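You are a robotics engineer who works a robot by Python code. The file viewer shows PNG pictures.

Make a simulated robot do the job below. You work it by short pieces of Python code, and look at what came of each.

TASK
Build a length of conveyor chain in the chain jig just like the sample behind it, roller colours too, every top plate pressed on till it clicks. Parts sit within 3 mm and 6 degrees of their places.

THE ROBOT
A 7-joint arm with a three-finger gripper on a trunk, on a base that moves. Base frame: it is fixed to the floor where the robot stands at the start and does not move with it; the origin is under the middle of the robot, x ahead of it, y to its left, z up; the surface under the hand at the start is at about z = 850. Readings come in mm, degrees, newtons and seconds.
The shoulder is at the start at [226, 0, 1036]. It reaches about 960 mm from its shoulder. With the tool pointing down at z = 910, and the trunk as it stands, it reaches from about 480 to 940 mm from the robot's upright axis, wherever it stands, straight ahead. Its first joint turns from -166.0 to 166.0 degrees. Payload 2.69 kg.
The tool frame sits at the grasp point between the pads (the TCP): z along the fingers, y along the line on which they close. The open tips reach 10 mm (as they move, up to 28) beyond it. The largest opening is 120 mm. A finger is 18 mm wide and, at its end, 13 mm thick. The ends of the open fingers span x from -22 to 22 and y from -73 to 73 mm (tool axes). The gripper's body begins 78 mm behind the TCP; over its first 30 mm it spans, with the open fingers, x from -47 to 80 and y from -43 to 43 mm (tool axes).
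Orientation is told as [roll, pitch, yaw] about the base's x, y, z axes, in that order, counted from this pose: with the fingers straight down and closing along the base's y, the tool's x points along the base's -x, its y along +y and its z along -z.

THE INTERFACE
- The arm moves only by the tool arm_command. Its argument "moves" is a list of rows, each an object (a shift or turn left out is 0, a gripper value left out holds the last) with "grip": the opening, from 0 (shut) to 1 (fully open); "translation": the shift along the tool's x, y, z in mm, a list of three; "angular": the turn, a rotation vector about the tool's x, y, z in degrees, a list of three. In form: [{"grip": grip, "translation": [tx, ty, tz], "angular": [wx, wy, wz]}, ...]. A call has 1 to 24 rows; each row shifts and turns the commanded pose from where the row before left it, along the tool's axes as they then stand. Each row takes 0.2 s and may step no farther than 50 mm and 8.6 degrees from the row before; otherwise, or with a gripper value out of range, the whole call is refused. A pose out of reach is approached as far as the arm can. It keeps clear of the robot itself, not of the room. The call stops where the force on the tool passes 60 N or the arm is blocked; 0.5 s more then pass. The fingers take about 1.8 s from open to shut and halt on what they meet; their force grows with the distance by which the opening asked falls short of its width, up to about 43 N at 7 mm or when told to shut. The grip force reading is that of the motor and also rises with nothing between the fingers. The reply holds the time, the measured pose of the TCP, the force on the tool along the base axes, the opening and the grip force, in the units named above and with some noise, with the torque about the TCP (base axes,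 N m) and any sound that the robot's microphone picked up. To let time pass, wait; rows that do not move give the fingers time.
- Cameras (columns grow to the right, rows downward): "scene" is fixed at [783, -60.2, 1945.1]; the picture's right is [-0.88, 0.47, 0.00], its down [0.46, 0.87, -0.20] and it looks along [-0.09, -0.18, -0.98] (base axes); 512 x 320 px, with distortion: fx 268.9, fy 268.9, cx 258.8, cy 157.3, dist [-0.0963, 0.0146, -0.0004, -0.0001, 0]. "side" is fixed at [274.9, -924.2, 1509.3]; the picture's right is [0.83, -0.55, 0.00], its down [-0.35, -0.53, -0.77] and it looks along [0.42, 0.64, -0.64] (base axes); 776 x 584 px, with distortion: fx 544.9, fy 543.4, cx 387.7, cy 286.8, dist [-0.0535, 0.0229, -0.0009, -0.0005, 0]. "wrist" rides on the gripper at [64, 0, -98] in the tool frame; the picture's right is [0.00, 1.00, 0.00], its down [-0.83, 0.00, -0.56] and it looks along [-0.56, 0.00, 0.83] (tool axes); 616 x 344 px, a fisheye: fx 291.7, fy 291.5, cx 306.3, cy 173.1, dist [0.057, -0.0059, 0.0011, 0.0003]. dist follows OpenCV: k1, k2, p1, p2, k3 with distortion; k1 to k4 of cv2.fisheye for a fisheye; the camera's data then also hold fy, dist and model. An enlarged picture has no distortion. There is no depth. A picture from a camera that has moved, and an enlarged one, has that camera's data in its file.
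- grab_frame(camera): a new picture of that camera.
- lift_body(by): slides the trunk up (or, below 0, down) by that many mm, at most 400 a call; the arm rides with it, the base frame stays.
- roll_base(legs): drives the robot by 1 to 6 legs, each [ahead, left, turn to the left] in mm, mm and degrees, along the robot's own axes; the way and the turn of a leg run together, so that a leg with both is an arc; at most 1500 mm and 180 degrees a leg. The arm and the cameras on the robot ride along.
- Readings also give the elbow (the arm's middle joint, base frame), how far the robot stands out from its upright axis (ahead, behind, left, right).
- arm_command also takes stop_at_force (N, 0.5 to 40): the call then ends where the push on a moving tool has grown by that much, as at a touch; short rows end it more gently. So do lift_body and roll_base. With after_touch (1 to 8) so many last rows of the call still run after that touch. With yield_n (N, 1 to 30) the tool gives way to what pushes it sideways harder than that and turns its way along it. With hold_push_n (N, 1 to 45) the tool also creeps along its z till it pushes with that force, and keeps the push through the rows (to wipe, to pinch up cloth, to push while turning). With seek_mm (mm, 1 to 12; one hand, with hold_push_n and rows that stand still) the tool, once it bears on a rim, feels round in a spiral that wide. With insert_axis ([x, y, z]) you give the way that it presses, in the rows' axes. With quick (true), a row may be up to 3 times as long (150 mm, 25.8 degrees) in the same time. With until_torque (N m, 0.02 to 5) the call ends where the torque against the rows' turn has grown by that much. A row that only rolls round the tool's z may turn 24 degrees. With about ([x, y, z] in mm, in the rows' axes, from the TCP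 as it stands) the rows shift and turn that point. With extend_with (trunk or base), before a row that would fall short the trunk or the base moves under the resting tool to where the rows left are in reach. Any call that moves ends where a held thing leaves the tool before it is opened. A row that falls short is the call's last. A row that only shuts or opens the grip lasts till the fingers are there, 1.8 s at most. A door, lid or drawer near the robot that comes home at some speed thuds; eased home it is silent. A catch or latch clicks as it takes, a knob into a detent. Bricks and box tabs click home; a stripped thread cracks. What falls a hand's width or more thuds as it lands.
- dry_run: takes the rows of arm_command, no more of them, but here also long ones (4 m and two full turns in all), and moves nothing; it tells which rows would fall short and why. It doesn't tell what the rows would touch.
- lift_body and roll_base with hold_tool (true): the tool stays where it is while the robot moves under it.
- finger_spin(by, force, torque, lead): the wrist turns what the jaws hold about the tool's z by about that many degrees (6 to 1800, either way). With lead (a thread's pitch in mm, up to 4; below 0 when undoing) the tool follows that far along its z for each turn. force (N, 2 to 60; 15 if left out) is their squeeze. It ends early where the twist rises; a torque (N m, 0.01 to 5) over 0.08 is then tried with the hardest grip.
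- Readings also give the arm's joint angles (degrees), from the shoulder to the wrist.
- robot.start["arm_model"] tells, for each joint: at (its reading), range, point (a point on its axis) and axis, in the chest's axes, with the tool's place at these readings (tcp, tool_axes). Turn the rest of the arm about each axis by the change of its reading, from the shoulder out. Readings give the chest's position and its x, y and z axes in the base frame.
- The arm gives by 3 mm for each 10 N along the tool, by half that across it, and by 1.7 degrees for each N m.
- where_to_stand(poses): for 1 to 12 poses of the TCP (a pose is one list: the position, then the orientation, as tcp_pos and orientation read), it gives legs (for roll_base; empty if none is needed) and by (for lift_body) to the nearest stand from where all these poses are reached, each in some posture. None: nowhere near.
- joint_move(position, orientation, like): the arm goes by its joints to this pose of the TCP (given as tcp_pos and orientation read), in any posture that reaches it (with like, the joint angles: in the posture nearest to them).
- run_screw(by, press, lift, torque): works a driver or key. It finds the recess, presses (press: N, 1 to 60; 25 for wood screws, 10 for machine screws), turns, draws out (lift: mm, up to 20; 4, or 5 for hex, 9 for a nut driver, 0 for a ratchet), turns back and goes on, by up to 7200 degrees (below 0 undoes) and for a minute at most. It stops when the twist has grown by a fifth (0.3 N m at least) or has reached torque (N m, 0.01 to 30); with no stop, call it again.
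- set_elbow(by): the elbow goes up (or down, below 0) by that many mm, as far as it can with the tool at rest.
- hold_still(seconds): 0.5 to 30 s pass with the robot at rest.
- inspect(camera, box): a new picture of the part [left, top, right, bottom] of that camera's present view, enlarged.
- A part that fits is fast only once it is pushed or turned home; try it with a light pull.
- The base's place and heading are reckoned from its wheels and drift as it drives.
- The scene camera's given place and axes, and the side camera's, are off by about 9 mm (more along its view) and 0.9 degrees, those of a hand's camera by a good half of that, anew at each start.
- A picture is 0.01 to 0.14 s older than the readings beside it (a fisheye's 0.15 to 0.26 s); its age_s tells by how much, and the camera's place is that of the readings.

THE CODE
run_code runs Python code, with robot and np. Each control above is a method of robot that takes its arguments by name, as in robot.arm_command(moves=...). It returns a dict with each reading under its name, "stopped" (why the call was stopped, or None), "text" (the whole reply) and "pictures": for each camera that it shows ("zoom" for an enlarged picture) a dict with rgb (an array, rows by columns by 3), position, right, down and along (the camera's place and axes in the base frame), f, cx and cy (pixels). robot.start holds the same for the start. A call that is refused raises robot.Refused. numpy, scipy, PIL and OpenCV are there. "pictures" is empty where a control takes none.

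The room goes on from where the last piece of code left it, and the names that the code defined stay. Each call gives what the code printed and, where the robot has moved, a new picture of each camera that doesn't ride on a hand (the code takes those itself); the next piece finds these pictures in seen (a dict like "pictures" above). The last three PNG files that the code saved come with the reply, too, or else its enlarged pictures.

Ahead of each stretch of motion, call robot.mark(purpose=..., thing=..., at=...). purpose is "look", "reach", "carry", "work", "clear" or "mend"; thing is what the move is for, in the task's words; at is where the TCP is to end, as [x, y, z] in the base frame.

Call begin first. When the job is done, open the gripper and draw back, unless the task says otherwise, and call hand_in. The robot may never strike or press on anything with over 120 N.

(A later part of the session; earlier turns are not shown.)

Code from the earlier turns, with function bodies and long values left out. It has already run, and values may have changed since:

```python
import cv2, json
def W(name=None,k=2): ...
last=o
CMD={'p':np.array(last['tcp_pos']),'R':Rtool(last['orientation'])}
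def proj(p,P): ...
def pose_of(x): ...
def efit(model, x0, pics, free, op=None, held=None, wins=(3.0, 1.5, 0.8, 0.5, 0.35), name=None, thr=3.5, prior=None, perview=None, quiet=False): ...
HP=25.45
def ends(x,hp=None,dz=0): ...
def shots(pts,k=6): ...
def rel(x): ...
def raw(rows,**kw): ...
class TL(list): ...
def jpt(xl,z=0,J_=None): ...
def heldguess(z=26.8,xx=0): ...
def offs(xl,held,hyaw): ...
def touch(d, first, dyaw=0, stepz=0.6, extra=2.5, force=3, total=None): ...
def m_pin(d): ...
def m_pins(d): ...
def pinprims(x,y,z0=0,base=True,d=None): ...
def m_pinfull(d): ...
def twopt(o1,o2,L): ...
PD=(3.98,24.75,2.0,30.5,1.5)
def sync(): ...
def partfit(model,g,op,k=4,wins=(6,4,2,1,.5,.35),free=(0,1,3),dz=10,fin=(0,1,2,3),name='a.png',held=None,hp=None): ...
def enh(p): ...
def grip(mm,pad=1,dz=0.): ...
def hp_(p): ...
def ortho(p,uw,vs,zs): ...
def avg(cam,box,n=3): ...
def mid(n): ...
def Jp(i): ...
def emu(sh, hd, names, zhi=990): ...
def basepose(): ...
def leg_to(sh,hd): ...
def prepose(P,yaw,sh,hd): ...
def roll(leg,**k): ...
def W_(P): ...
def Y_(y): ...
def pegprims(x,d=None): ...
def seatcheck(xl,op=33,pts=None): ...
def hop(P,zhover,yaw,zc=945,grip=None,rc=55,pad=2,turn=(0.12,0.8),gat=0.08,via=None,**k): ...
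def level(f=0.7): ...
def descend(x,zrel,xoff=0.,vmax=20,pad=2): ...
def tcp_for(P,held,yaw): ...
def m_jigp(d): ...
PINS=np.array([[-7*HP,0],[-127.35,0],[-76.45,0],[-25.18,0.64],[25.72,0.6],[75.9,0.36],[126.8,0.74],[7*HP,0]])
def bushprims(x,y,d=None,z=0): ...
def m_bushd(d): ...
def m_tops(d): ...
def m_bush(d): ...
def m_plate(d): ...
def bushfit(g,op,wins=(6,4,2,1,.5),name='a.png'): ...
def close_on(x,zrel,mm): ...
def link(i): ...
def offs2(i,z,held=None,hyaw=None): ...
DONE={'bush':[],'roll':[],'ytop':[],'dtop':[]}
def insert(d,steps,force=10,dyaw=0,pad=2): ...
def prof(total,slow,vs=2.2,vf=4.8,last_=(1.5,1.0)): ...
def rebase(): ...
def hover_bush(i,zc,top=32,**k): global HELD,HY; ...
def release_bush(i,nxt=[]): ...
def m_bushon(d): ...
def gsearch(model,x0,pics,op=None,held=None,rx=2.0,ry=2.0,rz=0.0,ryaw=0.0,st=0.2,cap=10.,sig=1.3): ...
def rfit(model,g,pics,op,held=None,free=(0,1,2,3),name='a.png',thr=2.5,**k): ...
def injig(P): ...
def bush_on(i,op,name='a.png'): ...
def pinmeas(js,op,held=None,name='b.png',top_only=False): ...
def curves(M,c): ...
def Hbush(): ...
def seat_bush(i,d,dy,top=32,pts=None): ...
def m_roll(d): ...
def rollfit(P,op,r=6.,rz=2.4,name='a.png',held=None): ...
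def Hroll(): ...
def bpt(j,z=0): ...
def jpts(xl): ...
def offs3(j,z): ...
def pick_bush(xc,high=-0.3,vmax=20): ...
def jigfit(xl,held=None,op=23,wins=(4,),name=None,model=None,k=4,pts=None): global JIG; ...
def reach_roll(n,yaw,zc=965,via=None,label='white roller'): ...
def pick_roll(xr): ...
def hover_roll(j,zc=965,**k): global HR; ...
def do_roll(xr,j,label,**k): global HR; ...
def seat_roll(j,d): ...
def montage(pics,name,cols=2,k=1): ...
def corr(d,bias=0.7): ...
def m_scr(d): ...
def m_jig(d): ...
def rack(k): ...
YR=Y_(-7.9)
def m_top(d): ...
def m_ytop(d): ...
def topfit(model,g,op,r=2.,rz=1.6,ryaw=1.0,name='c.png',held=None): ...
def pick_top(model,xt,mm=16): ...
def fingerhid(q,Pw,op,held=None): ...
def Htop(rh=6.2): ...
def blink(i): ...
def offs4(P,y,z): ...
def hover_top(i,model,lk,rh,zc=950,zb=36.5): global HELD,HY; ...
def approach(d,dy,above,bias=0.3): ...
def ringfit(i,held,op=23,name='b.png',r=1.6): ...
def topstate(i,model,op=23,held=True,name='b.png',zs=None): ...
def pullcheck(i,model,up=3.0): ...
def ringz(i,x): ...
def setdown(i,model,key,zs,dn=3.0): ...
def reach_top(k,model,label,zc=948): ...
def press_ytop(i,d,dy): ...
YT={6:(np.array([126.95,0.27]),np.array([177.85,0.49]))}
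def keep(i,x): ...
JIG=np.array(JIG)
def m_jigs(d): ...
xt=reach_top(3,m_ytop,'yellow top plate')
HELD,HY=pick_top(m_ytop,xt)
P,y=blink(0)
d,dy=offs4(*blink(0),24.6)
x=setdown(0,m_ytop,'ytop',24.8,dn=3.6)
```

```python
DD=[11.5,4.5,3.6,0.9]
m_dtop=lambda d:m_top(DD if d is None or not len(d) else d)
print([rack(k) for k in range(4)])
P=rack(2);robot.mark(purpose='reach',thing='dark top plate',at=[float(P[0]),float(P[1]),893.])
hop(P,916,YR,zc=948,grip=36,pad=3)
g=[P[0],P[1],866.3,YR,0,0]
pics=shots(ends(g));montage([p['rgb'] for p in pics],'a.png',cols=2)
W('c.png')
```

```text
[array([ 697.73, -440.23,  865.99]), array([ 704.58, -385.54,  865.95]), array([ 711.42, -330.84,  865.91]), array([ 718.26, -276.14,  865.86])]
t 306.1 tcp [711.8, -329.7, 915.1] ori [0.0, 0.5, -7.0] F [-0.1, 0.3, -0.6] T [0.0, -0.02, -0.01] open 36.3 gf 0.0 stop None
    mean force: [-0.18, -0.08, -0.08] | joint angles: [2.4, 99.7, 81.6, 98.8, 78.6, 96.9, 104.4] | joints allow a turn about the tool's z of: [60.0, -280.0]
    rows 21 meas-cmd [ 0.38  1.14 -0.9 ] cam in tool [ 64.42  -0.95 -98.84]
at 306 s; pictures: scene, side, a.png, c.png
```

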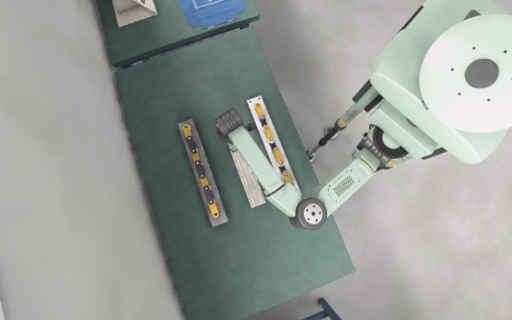

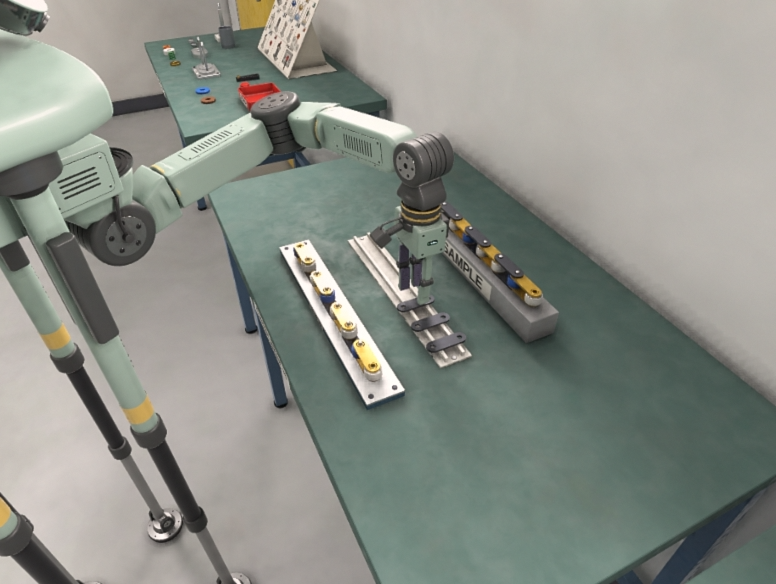

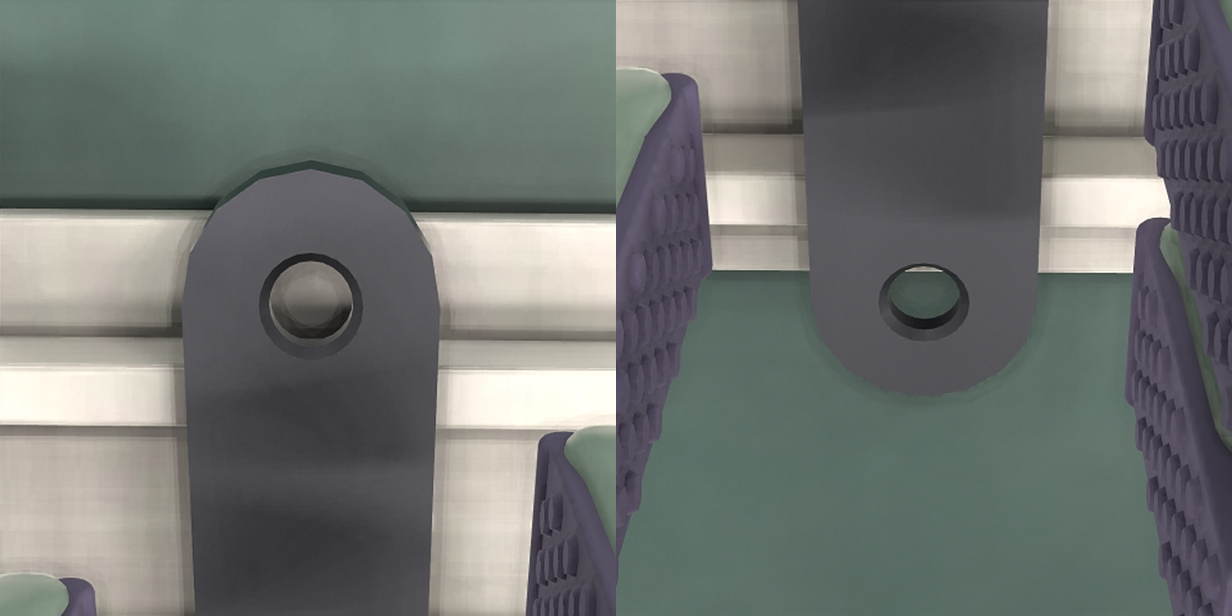

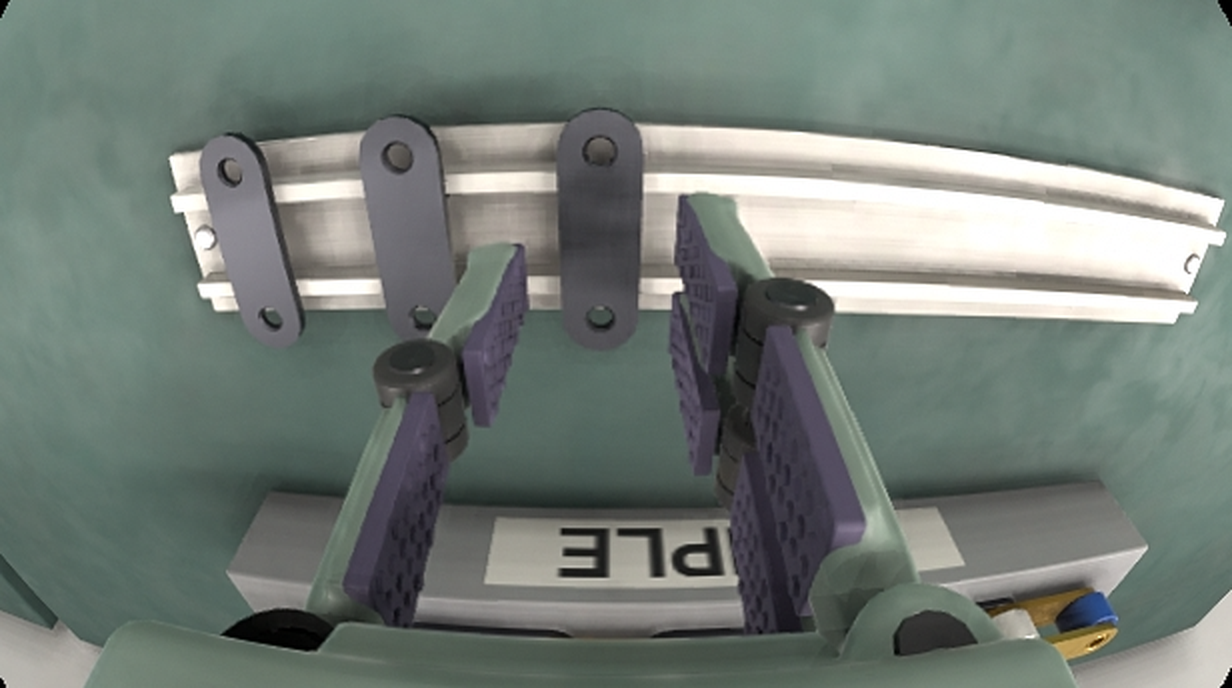

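```python
DD=[12.0,4.8,3.9,0.9]
x=gsearch(m_dtop,np.array(g,float),pics,36,None,rx=3,ry=3,rz=1.6,ryaw=1,st=0.35,sig=2);print(x)
```

```text
[ 711.2  -331.01  864.7    -7.1     0.      0.  ]
at 306 s; pictures: none, as the robot has not moved
```

```python
DD=[11.5,4.6,3.75,0.9]
x=gsearch(m_dtop,np.array(g,float),pics,36,None,rx=3,ry=3,rz=2.6,ryaw=1,st=0.3,sig=2);print(x)
x=efit(m_dtop,np.r_[x[:6],DD],pics,[0,1,2,3,6,7,8,9],op=36,wins=(.6,.4,.3,.25),name='a.png',thr=1.5)
print(rel(x))
```

```text
[ 710.52 -330.73  866.1    -7.23    0.      0.  ]
  fit [ 710.58 -330.75  866.25   -7.03    0.      0.     11.53    4.63    3.73    0.96] inl 223/224 med 0.09 
(array([ 0.2 , -0.51, 49.68]), np.float64(-0.286729325595104))
at 306 s; pictures: a.png
```

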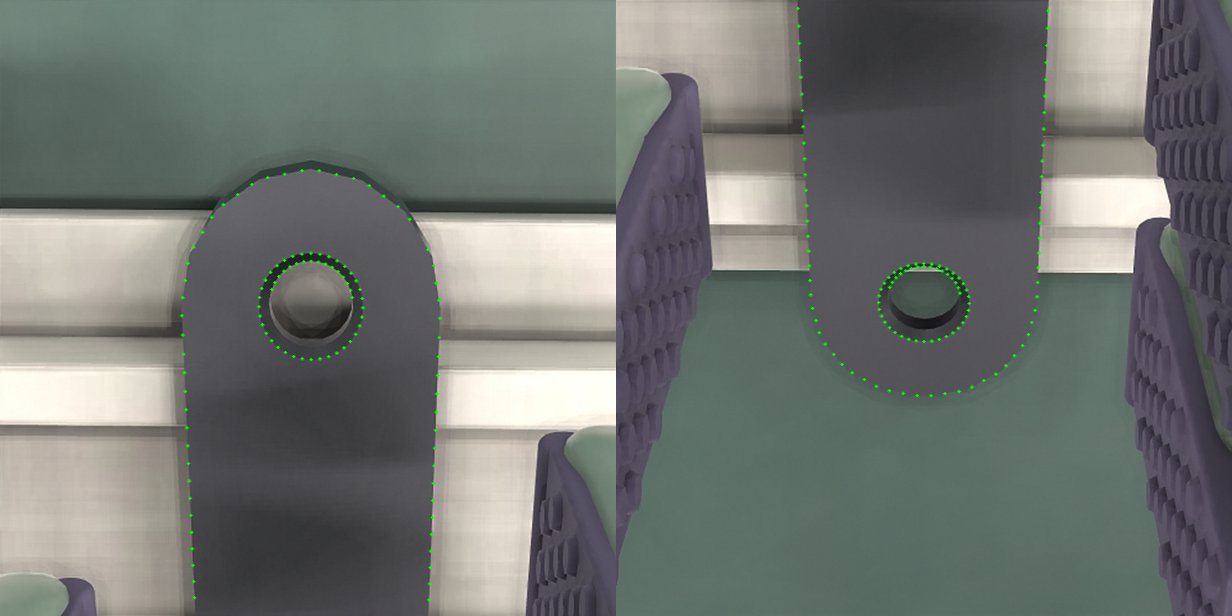

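```python
DD=[11.53,4.63,3.73,0.96]
def pick_d(xt,zr=27.5,mm=16):
    descend(xt,zr+0.3,xoff=0,vmax=14)
    xt=topfit(m_dtop,xt,36,r=3,name=None)
    xx,zz_=close_on(xt,zr,mm)
    xh=topfit(m_dtop,heldguess(z=zz_,xx=xx),23,r=1.6,ryaw=0.5,name='b.png')
    print('opening',last['opening'])
    return rel(xh)
HELD,HY=pick_d(x[:6]);print(HELD,HY)
```

```text
t 307.0 tcp [710.3, -330.7, 892.9] ori [0.0, 0.5, -7.0] F [0.3, -0.3, -0.1] T [0.02, 0.01, -0.01] open 36.3 gf 0.1 stop None
    mean force: [-0.18, 0.2, -0.21] | joint angles: [2.3, 98.2, 83.4, 100.0, 80.3, 95.2, 103.8] | joints allow a turn about the tool's z of: [70.0, -280.0]
    rows 4 meas-cmd [-0.42  0.57 -1.22] cam in tool [ 64.66  -1.49 -98.74]
  fit [ 710.57 -331.39  865.75   -6.97    0.      0.  ] inl 209/219 med 0.17 
   rel (array([-1.31,  0.4 , 27.85]), np.float64(-0.2325337950486528))
t 308.6 tcp [710.3, -330.6, 893.1] ori [0.0, 0.5, -7.6] F [0.1, -0.3, 0.8] T [0.02, -0.01, 0.01] open 22.8 gf 41.2 stop None
    mean force: [0.14, 0.17, 0.06] | joint angles: [2.3, 98.2, 83.4, 100.0, 80.3, 95.2, 104.3] | joints allow a turn about the tool's z of: [70.0, -280.0]
  fit [ 711.08 -331.07  866.93   -7.36    0.      0.  ] inl 160/168 med 0.11 
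   rel (array([-1.02, -0.28, 28.01]), np.float64(-0.16471934356106033))
opening 22.8
[-1.02 -0.28 28.01] -0.16471934356106033
at 309 s; pictures: scene, side, b.png
```

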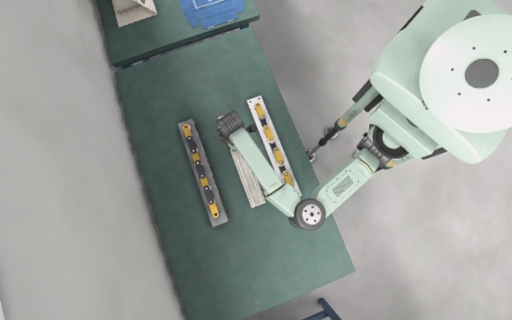

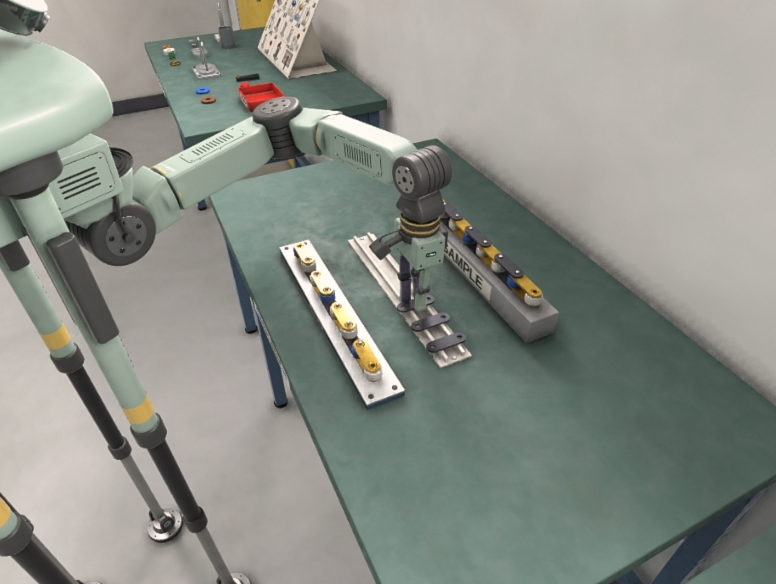

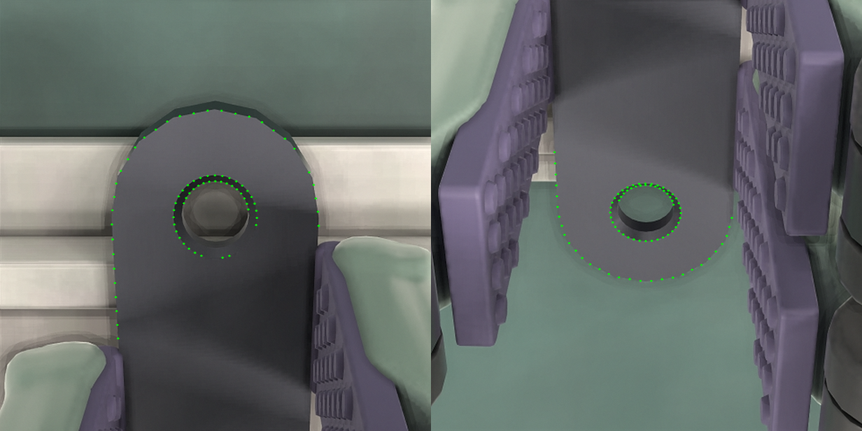

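```python
P,y=link(1);robot.mark(purpose='carry',thing='dark top plate',at=[float(P[0]),float(P[1]),float(P[2]+32+32)])
hover_top(1,m_dtop,link,3.73,zb=37.0);d,dy=offs4(*link(1),32.0)
```

```text
t 312.9 tcp [568.9, -359.9, 931.6] ori [0.4, 0.0, 82.6] F [0.1, -0.6, -0.6] T [0.01, 0.0, 0.02] open 22.8 gf 40.4 stop None
    mean force: [-0.11, 0.21, -0.77] | joint angles: [5.2, 109.6, 81.3, 117.0, 68.4, 88.7, -6.1] | joints allow a turn about the tool's z of: [180.0, -170.0]
    rows 21 meas-cmd [1.57 0.4  1.06] cam in tool [ 64.75   1.56 -98.59]
  fit [ 578.04 -258.26  861.14   82.86    0.02    0.05] inl 285/288 med 0.20 
  fit [ 567.44 -359.63  904.49   82.58    0.      0.  ] inl 163/169 med 0.38 
   rel (array([-0.82, -0.39, 27.71]), np.float64(-0.24557087752765483))
   moved in hand [ 0.2  -0.11 -0.29]
   target - held (jig axes) [-0.05  1.18 -6.78] dyaw 0.12
at 313 s; pictures: scene, side, a.png, b.png
```

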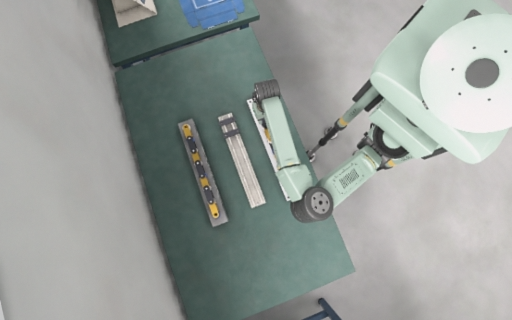

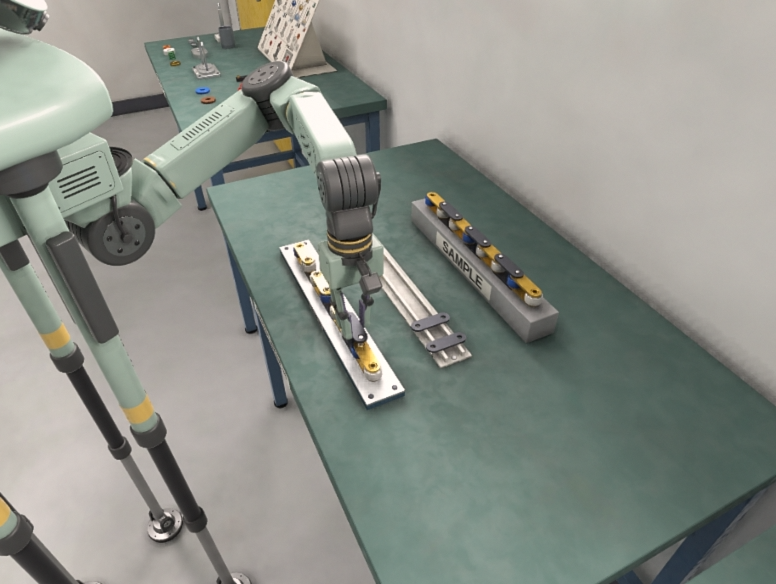

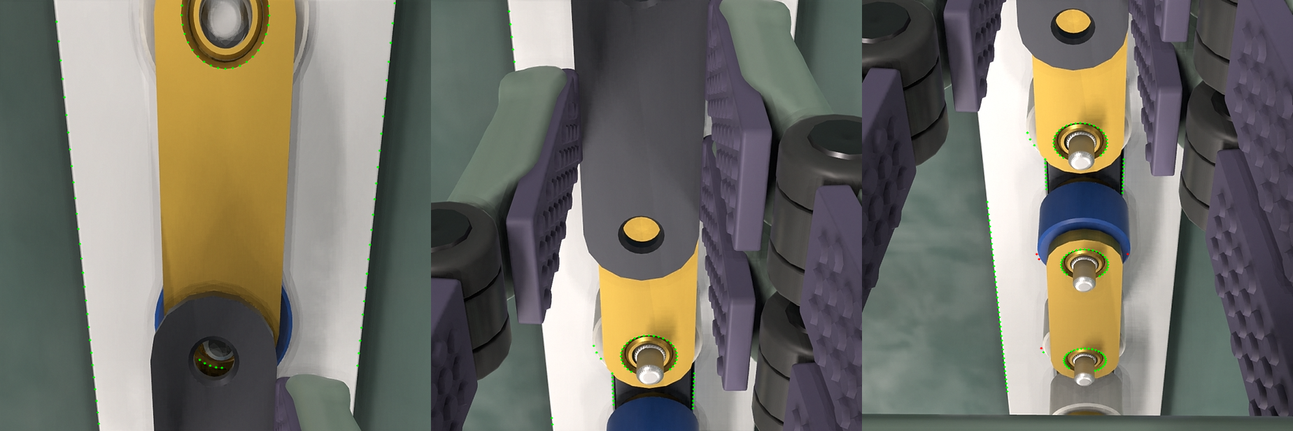

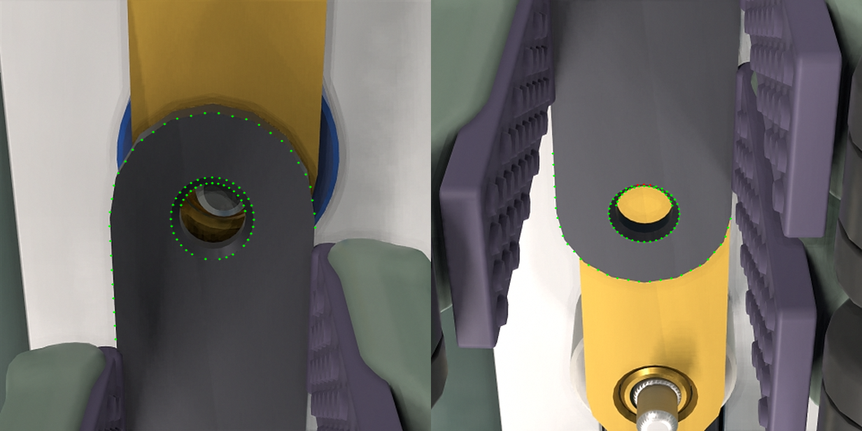

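```python
def held6():
    g=heldguess(z=HELD[2],xx=HELD[0]);g[3]+=HY;pics=shots(ends(g))
    x=rfit(m_dtop,g,pics,23,rx=.6,ry=.6,rz=1.0,ryaw=0,name=None,thr=1.5)
    x6=efit(m_dtop,x,pics,[0,1,2,3,4,5],op=23,wins=(.3,.25),thr=1.5);return x6
x6=held6();print(rel(x6),[injig(e) for e in ends(x6)])
HELD=(HELD+rel(x6)[0])/2;HY=(HY+rel(x6)[1])/2
d,dy=offs4(*link(1),32.0)
approach(d,dy,1.0)
jigfit(-4*HP,held=Htop(3.73),op=23,wins=(2,));d,dy=offs4(*link(1),32.0)
g=heldguess(z=HELD[2],xx=HELD[0]);g[3]+=HY
pics=shots(ends(g),k=6);t,R=pose_of(JIG);out=[]
for q,j in zip(pics,(1,2)):
    im=q['rgb'].copy();a=np.linspace(0,2*np.pi,24,endpoint=False)
    for (r_,z_) in ((2.0,32.0),(3.5,30.5)):
        for u,v in proj(q,t+np.c_[PINS[j][0]+r_*np.cos(a),PINS[j][1]+r_*np.sin(a),np.full(24,z_)]@R.T): cv2.circle(im,(int(u),int(v)),1,(255,0,0),-1)
    out.append(im[158:458,158:458].repeat(2,0).repeat(2,1))
montage(out,'b.png',cols=2)
```

```text
fit [ 567.44 -359.63  904.49   82.57    0.      0.  ] inl 164/169 med 0.39 
  fit [ 567.49 -359.42  903.92   82.56    0.92   -0.58] inl 165/169 med 0.12 
(array([-1.04, -0.42, 28.28]), np.float64(-0.26438432942794066)) [array([-127.16,   -1.96,   42.42]), array([-76.27,  -2.23,  42.98])]
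   target - held (jig axes) [-0.06  1.25 -6.64] dyaw 0.17
t 314.0 tcp [566.6, -358.2, 926.9] ori [0.4, 0.0, 83.0] F [-0.2, 0.0, 0.4] T [0.0, 0.0, 0.01] open 22.8 gf 39.9 stop None
    mean force: [-0.14, 0.26, -0.66] | joint angles: [5.2, 109.3, 81.8, 117.5, 68.9, 88.1, -6.8] | joints allow a turn about the tool's z of: [180.0, -170.0]
    rows 5 meas-cmd [0.42 1.93 2.  ] cam in tool [ 65.02  -1.45 -98.91]
  fit [ 579.33 -257.14  862.5    82.96    0.     -0.03] inl 263/267 med 0.29 
   target - held (jig axes) [-0.22  0.44 -1.17] dyaw -0.30
at 314 s; pictures: scene, side, a.png, b.png
```

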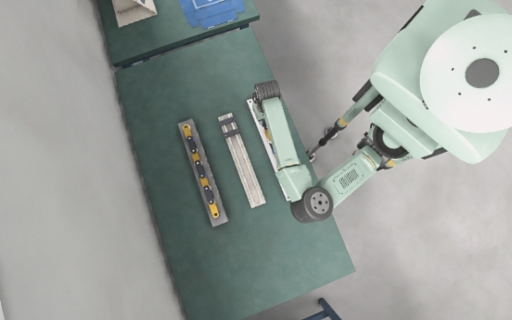

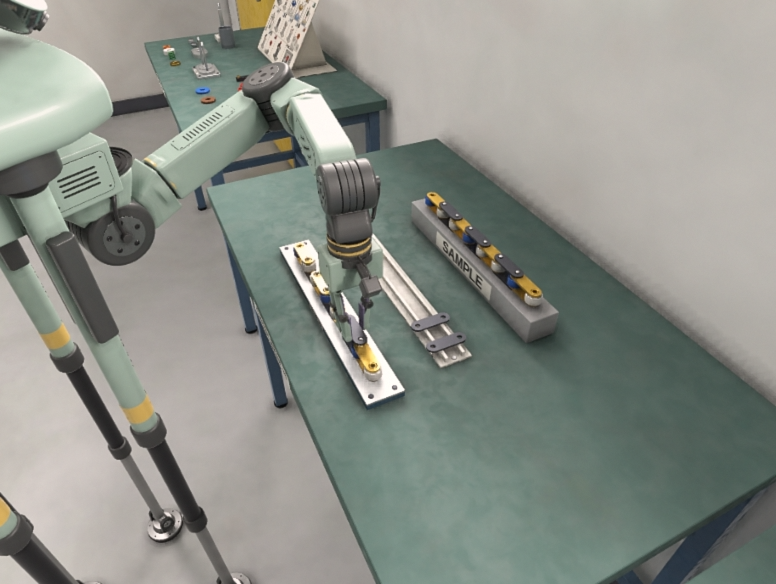

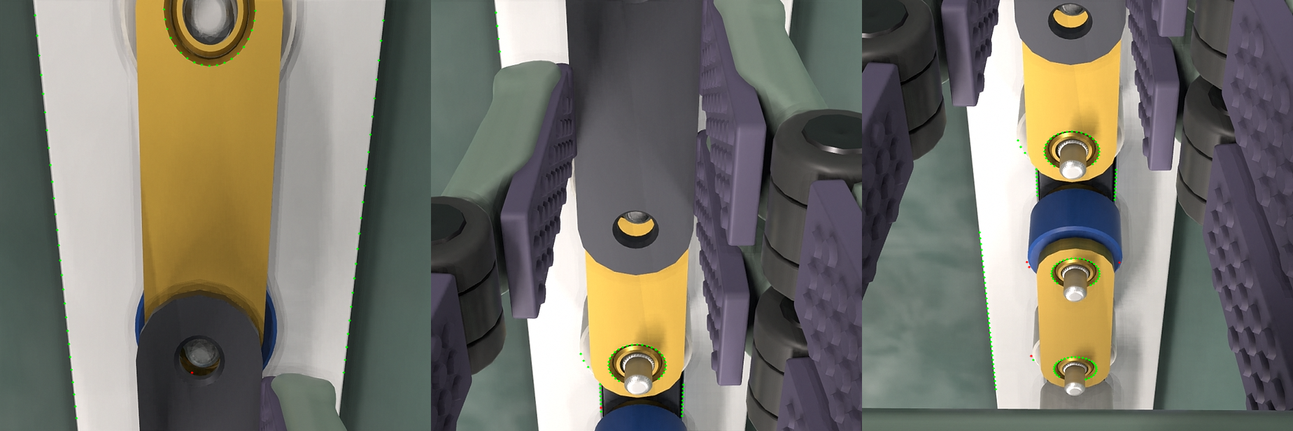

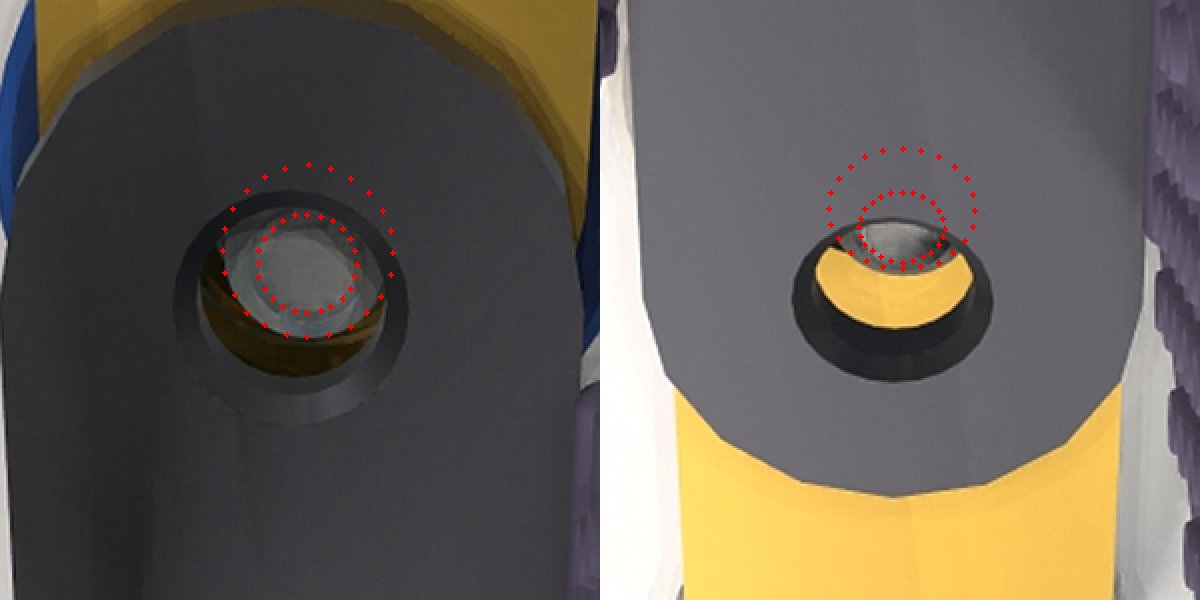

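```python
def dstate(i,op=23,held=True,name='b.png',zs=29):
    jigfit((2*i-6)*HP,held=Htop(3.73) if held else None,op=op,wins=(2,))
    if held: g=heldguess(z=HELD[2],xx=HELD[0]);g[3]+=HY
    else: P,y=link(i);g=[P[0],P[1],P[2]+zs,y,0,0]
    mdl=lambda d:m_dtop(None)+[('solid',s_*HP,0,3.4,-3,3.0) for s_ in(-1,1)]
    pics=shots(ends(g));x=rfit(mdl,g,pics,op,rx=1.4,ry=1.4,rz=2.8,ryaw=0.5,name=name,thr=1.5)
    x6=efit(mdl,x,pics,[0,1,2,3,5],op=op,wins=(.3,.25),thr=1.5,quiet=True)
    print('   top face over jig',injig(x),'ends',[injig(e) for e in ends(x6)],'in hand',rel(x)[0]);return x
robot.mark(purpose='work',thing='dark top plate',at=[float(v) for v in CMD['p']+[0,0,d[2]-7.2]])
o=insert(d*0.8,[0.6,0.8]+[1.4]*5+[1.25]*13,force=25,pad=0,dyaw=0.5*dy)
x=dstate(1)
```

```text
t 317.7 tcp [566.3, -359.3, 919.3] ori [0.1, 0.1, 83.1] F [1.7, 0.8, 1.8] T [-0.11, -0.1, 0.04] open 22.8 gf 40.7 stop stopped in row 16: the force on the tool changed by as much as was asked; the commanded pose now lies on the row's line, as far along as the tool got
    joint angles: [5.2, 108.9, 82.6, 118.1, 69.8, 87.3, -7.3] | joints allow a turn about the tool's z of: [180.0, -170.0] | heard: snap | stopped in row 16: the force on the tool changed by as much as was asked; the commanded pose now lies on the row's line, as far along as the tool got
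  fit [ 577.36 -258.75  861.73   83.     -0.02    0.03] inl 228/237 med 0.34 
  fit [ 565.47 -360.19  891.68   83.18    0.      0.  ] inl 154/160 med 0.35 
   top face over jig [-102.15   -0.57   29.9 ] ends [array([-127.39,   -0.67,   29.1 ]), array([-76.5 ,  -0.5 ,  29.63])] in hand [-0.85 -0.39 27.78]
at 318 s; pictures: scene, side, a.png, b.png
```

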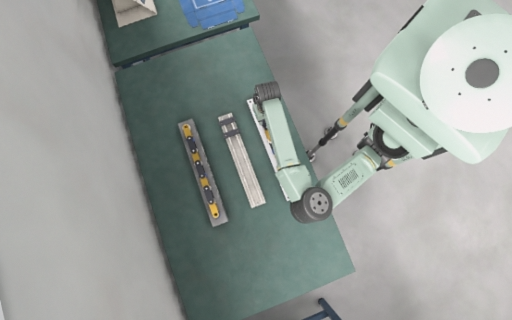

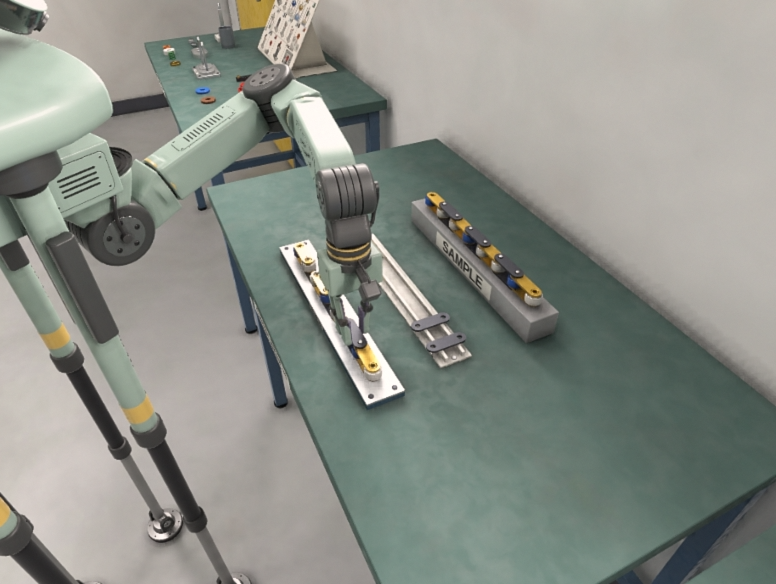

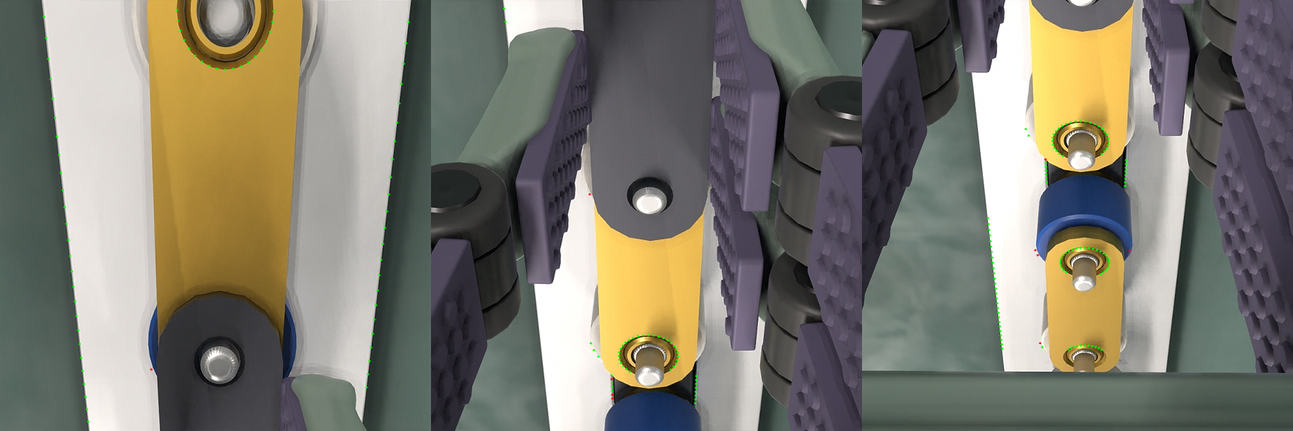

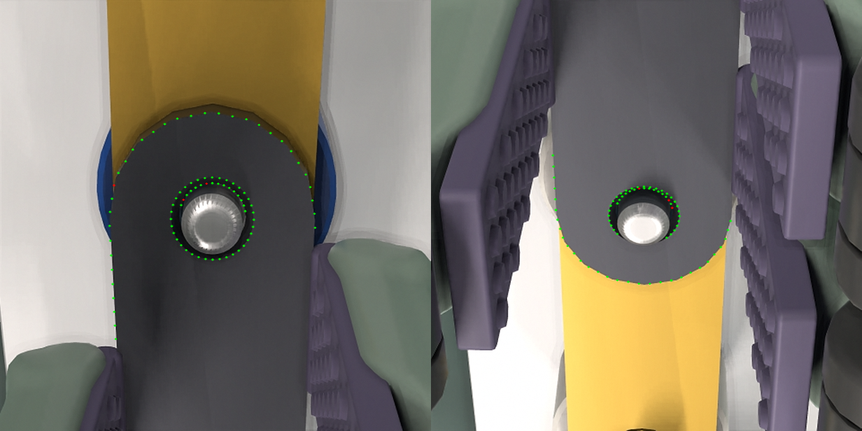

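```python
def tipz(x,op=23,name='c.png'):
    mdl=lambda d:[m for s_ in(-1,1) for m in [('dome',s_*HP,0,PD[2],-PD[4],PD[4])]]
    pics=shots(ends(x));g=np.array(x[:6],float);g[2]+=1.5
    r_=rfit(mdl,g,pics,op,free=(0,1,2),rx=0.3,ry=.3,rz=2.4,st=0.15,name=name,thr=2);print('   pin tips over the plate face by %.2f'%(r_[2]-x[2]),'xy',r_[:2]-x[:2])
    return pics
p0=tipz(x)
o=raw([{'translation':[0,0,-1.25]},{'translation':[0,0,-1.25]}]+[{'translation':[0,0,0]}]*3,stop_at_force=8)
x=dstate(1);p1=tipz(x)
montage([q['rgb'][158:458,158:458] for q in p0+p1],'b.png',cols=4)
```

```text
fit [ 565.5  -359.93  893.72   83.18    0.      0.  ] inl 30/37 med 0.21 
   pin tips over the plate face by 2.04 xy [0.02 0.26]
t 318.9 tcp [567.2, -359.3, 921.4] ori [0.3, -0.1, 83.2] F [-0.1, -0.8, -3.8] T [0.01, 0.03, 0.01] open 22.8 gf 40.6 stop None
    mean force: [-0.28, 0.07, -3.7] | joint angles: [5.3, 109.1, 82.5, 117.8, 69.4, 87.6, -7.1] | joints allow a turn about the tool's z of: [180.0, -170.0]
  fit [ 578.66 -255.45  862.15   82.9     0.01   -0.02] inl 201/255 med 0.25 
  fit [ 566.33 -358.99  894.25   83.1     0.      0.  ] inl 155/161 med 0.45 
   top face over jig [-104.26   -0.57   32.13] ends [array([-129.43,   -0.69,   31.1 ]), array([-78.53,  -0.49,  31.75])] in hand [-0.79 -0.38 27.66]
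  fit [ 566.35 -358.79  896.4    83.1     0.      0.  ] inl 31/38 med 0.33 
   pin tips over the plate face by 2.15 xy [0.02 0.2 ]
at 319 s; pictures: scene, side, a.png, c.png, b.png
```

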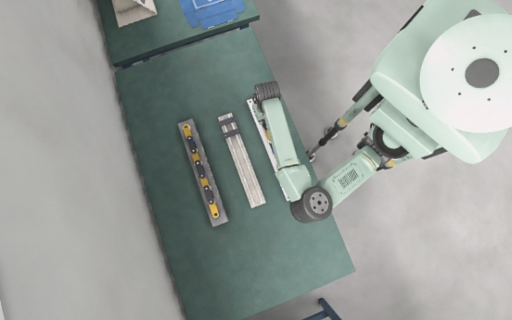

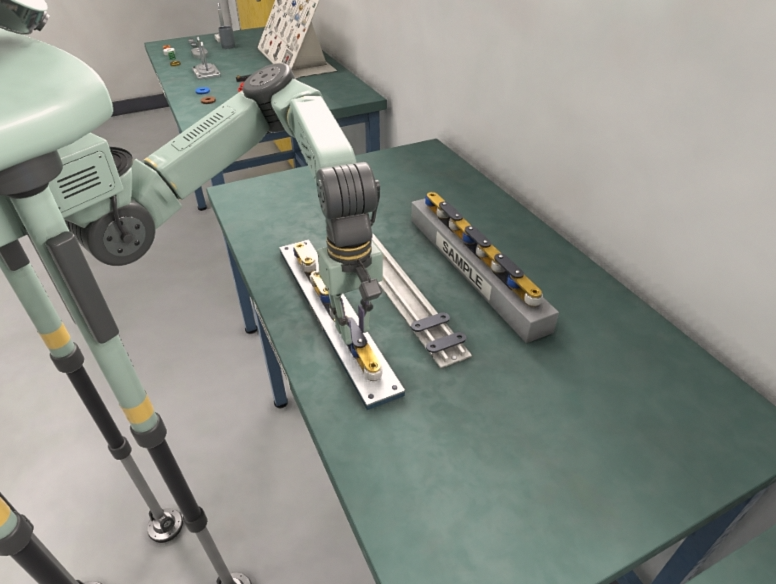

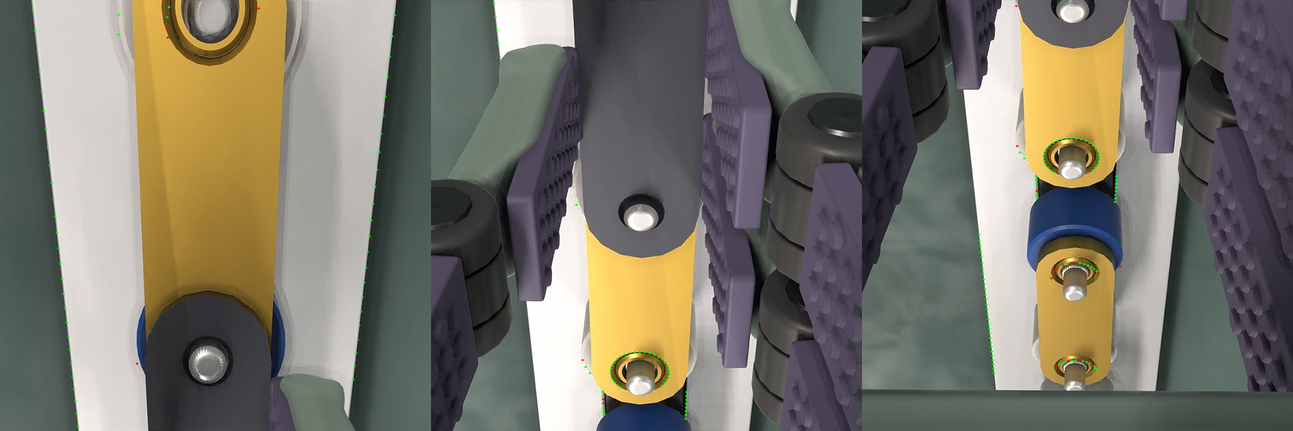

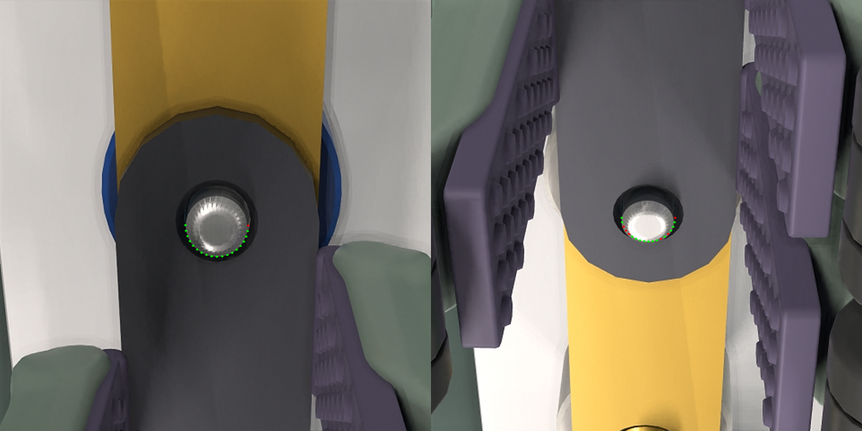

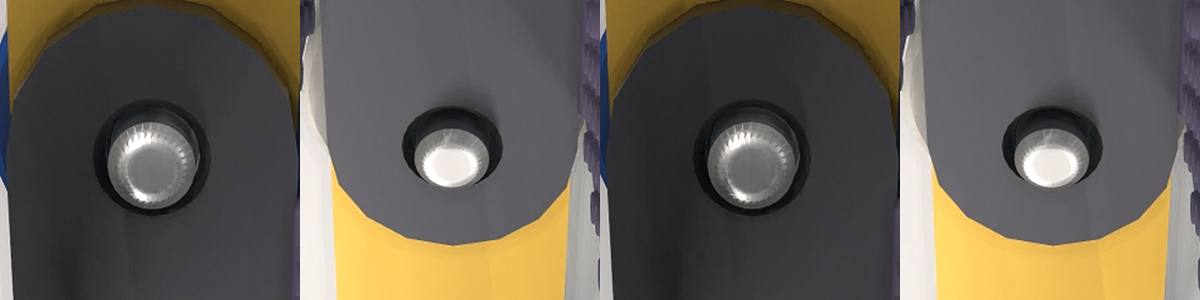

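```python
def dsetdown(i,dn=2.5):
    global JIG
    raw([{'translation':[0,0,dn/2]},{'translation':[0,0,dn/2]},{'translation':[0,0,0]}])
    robot.mark(purpose='clear',thing='dark top plate',at=[float(v) for v in CMD['p']])
    grip(36,pad=1);DONE['dtop'].append(i)
    JIG=np.array([578.5,-257.9,861.7,82.95,0,0])
    jigfit((2*i-6)*HP,op=36,wins=(3,))
    return dstate(i,op=36,held=False,zs=29.3,name='c.png')
x=dsetdown(1);tipz(x,36,name=None)
pinmeas([3,4,5],36,top_only=True)
```

```text
t 319.6 tcp [567.1, -358.9, 920.7] ori [0.3, -0.1, 83.2] F [0.5, 0.9, -3.9] T [-0.02, 0.01, -0.02] open 22.8 gf 40.1 stop None
    joint angles: [5.3, 108.9, 82.7, 118.0, 69.6, 87.4, -7.1] | joints allow a turn about the tool's z of: [180.0, -170.0]
t 320.6 tcp [566.4, -359.8, 920.4] ori [0.3, -0.1, 83.2] F [0.5, -0.3, 0.1] T [0.02, 0.01, -0.03] open 36.0 gf 0.0 stop None
    mean force: [-0.26, -0.24, -0.65] | joint angles: [5.3, 109.0, 82.6, 117.9, 69.5, 87.5, -7.1] | joints allow a turn about the tool's z of: [180.0, -170.0]
  fit [ 577.94 -257.93  861.64   82.96   -0.03   -0.03] inl 321/336 med 0.28 
  fit [ 577.91 -258.23  861.83   82.97   -0.02   -0.04] inl 318/336 med 0.28 
  fit [ 566.08 -358.53  890.71   82.95    0.      0.  ] inl 202/212 med 0.17 
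   top face over jig [-100.98   -0.56   28.95] ends [array([-126.41,   -0.55,   28.91]), array([-75.51,  -0.56,  28.91])] in hand [-1.25 -0.25 29.89]
  fit [ 566.11 -358.33  892.89   82.95    0.      0.  ] inl 30/38 med 0.38 
   pin tips over the plate face by 2.17 xy [0.03 0.2 ]
  fit [ 575.56 -283.15  861.82   82.97    0.      0.  ] inl 31/36 med 0.27 
   pin 3 [-25.02  -0.73] was [-25.1   -0.73]
  fit [ 581.1  -232.56  861.85   82.97    0.      0.  ] inl 35/36 med 0.40 
   pin 4 [25.87 -0.02] was [25.87 -0.61]
  fit [ 587.24 -182.19  861.89   82.97    0.      0.  ] inl 17/17 med 0.23 
   pin 5 [76.61  0.05] was [76.59 -0.89]
at 321 s; pictures: scene, side, a.png, c.png, b.png
```

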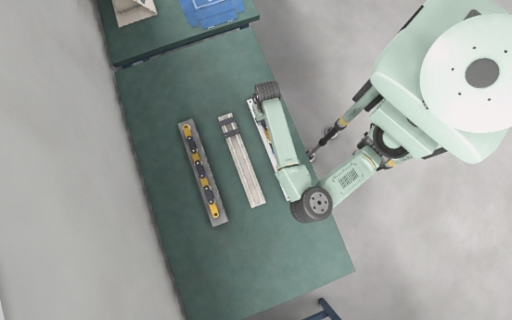

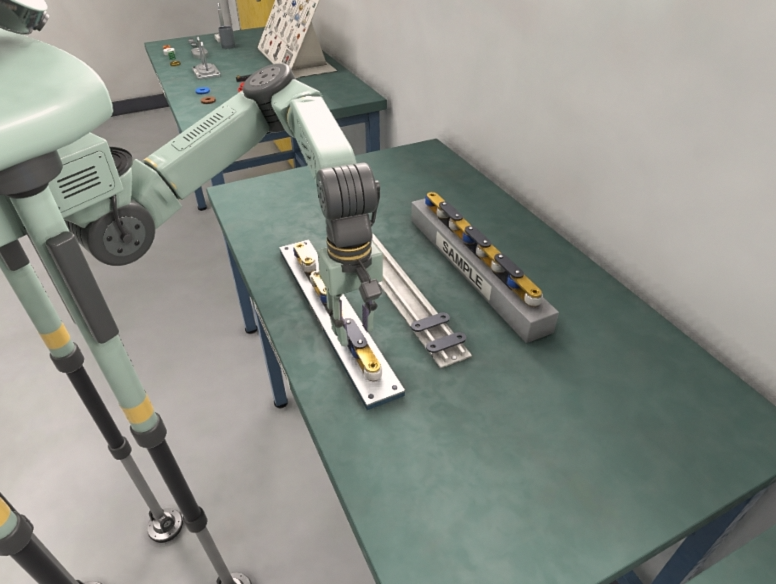

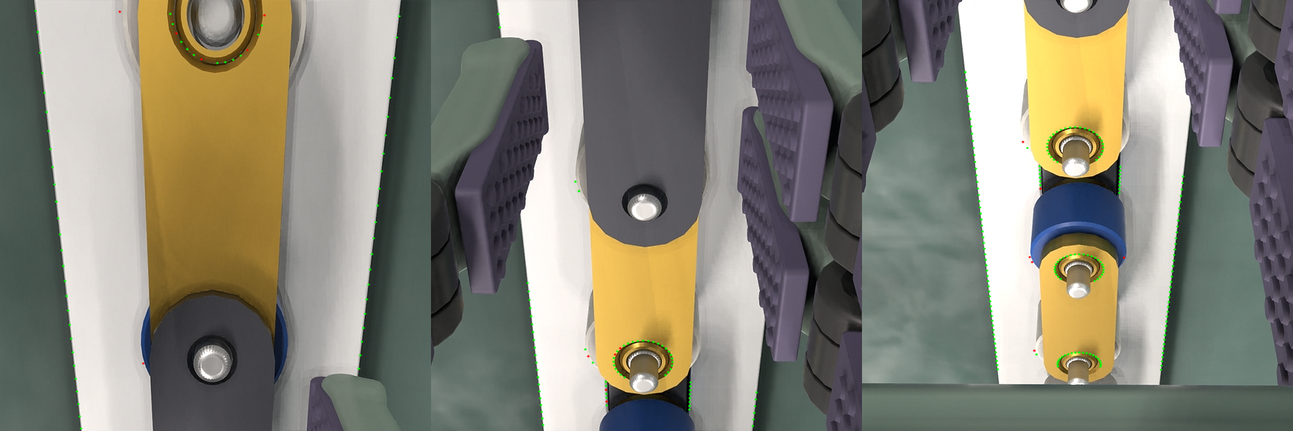

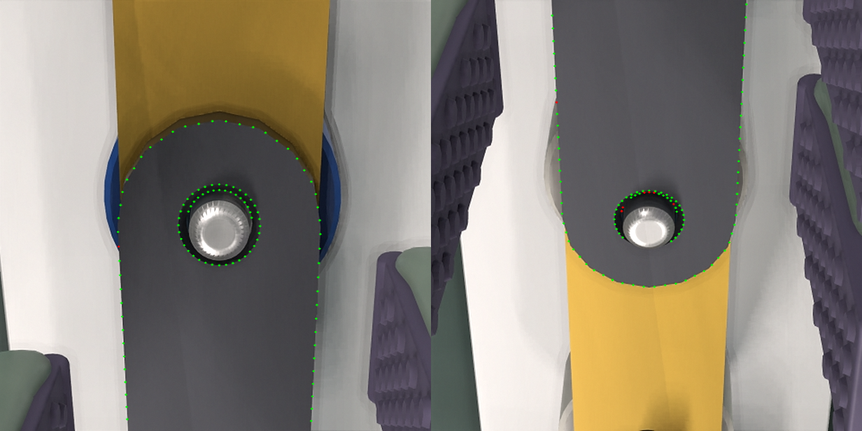

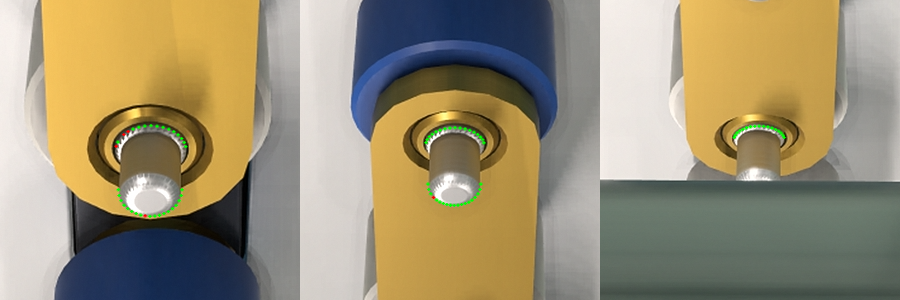

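```python
def ytmeas(i,op=36,name=None):
    t,R=pose_of(JIG);m=(YT[i][0]+YT[i][1])/2;P=t+R@[m[0],m[1],24.75];dv=YT[i][1]-YT[i][0];g=[P[0],P[1],P[2],JIG[3]+np.degrees(np.arctan2(dv[1],dv[0])),0,0]
    def mdl(d):
        M=m_ytop(None)+[('solid',s_*HP,0,3.6,-3,7.3) for s_ in(-1,1)]
        for k in(-1,1):
            if i+k in DONE['dtop']: M.append(('slab',k*2*HP,HP,12.3,0.2,4.5))
        return M
    x4=rfit(mdl,g,shots(ends(g)),op,free=(0,1,3),rx=1.6,ry=1.4,ryaw=1,name=name,thr=2)
    e=sorted([injig(q) for q in ends(x4)],key=lambda q:q[0]);print('   link',i,e,'was',YT[i])
    if efit.q>0.7: YT[i]=(e[0][:2],e[1][:2])
ytmeas(2,name='a.png');ytmeas(4,name='c.png')
DT={1:(np.array([-126.41,-0.55]),np.array([-75.51,-0.56]))};PINS[1],PINS[2]=DT[1]
YT[0]=(YT[0][0]+[0.8,0],YT[0][1]+[0.8,0])
xt=reach_top(1,m_dtop,'dark top plate')
```

```text
fit [ 572.47 -308.54  886.55   82.89    0.      0.  ] inl 153/157 med 0.20 
   link 2 [array([-76.03,  -0.74,  24.77]), array([-25.13,  -0.81,  24.73])] was (array([-76.2 ,  -1.14]), array([-25.3 ,  -1.03]))
  fit [ 584.08 -207.75  886.62   83.05    0.      0.  ] inl 326/342 med 0.23 
   link 4 [array([25.42,  0.  , 24.77]), array([76.32,  0.08, 24.73])] was (array([25.27,  0.06]), array([76.17,  0.12]))
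t 324.9 tcp [703.0, -387.2, 914.9] ori [0.1, 0.1, -7.2] F [0.7, 0.3, 0.3] T [-0.01, -0.01, 0.0] open 36.0 gf 0.1 stop None
    mean force: [0.06, -0.09, 0.0] | joint angles: [10.8, 100.6, 83.5, 93.4, 78.9, 95.8, 101.8] | joints allow a turn about the tool's z of: [70.0, -280.0]
    rows 21 meas-cmd [-0.06 -1.8  -1.1 ] cam in tool [ 64.62   0.5  -99.59]
  fit [ 704.48 -384.94  866.36   -7.02    0.      0.  ] inl 224/226 med 0.10 
   rel (array([-1.86,  1.84, 50.14]), np.float64(-0.03515713764851114))
at 325 s; pictures: scene, side, a.png, c.png, b.png
```

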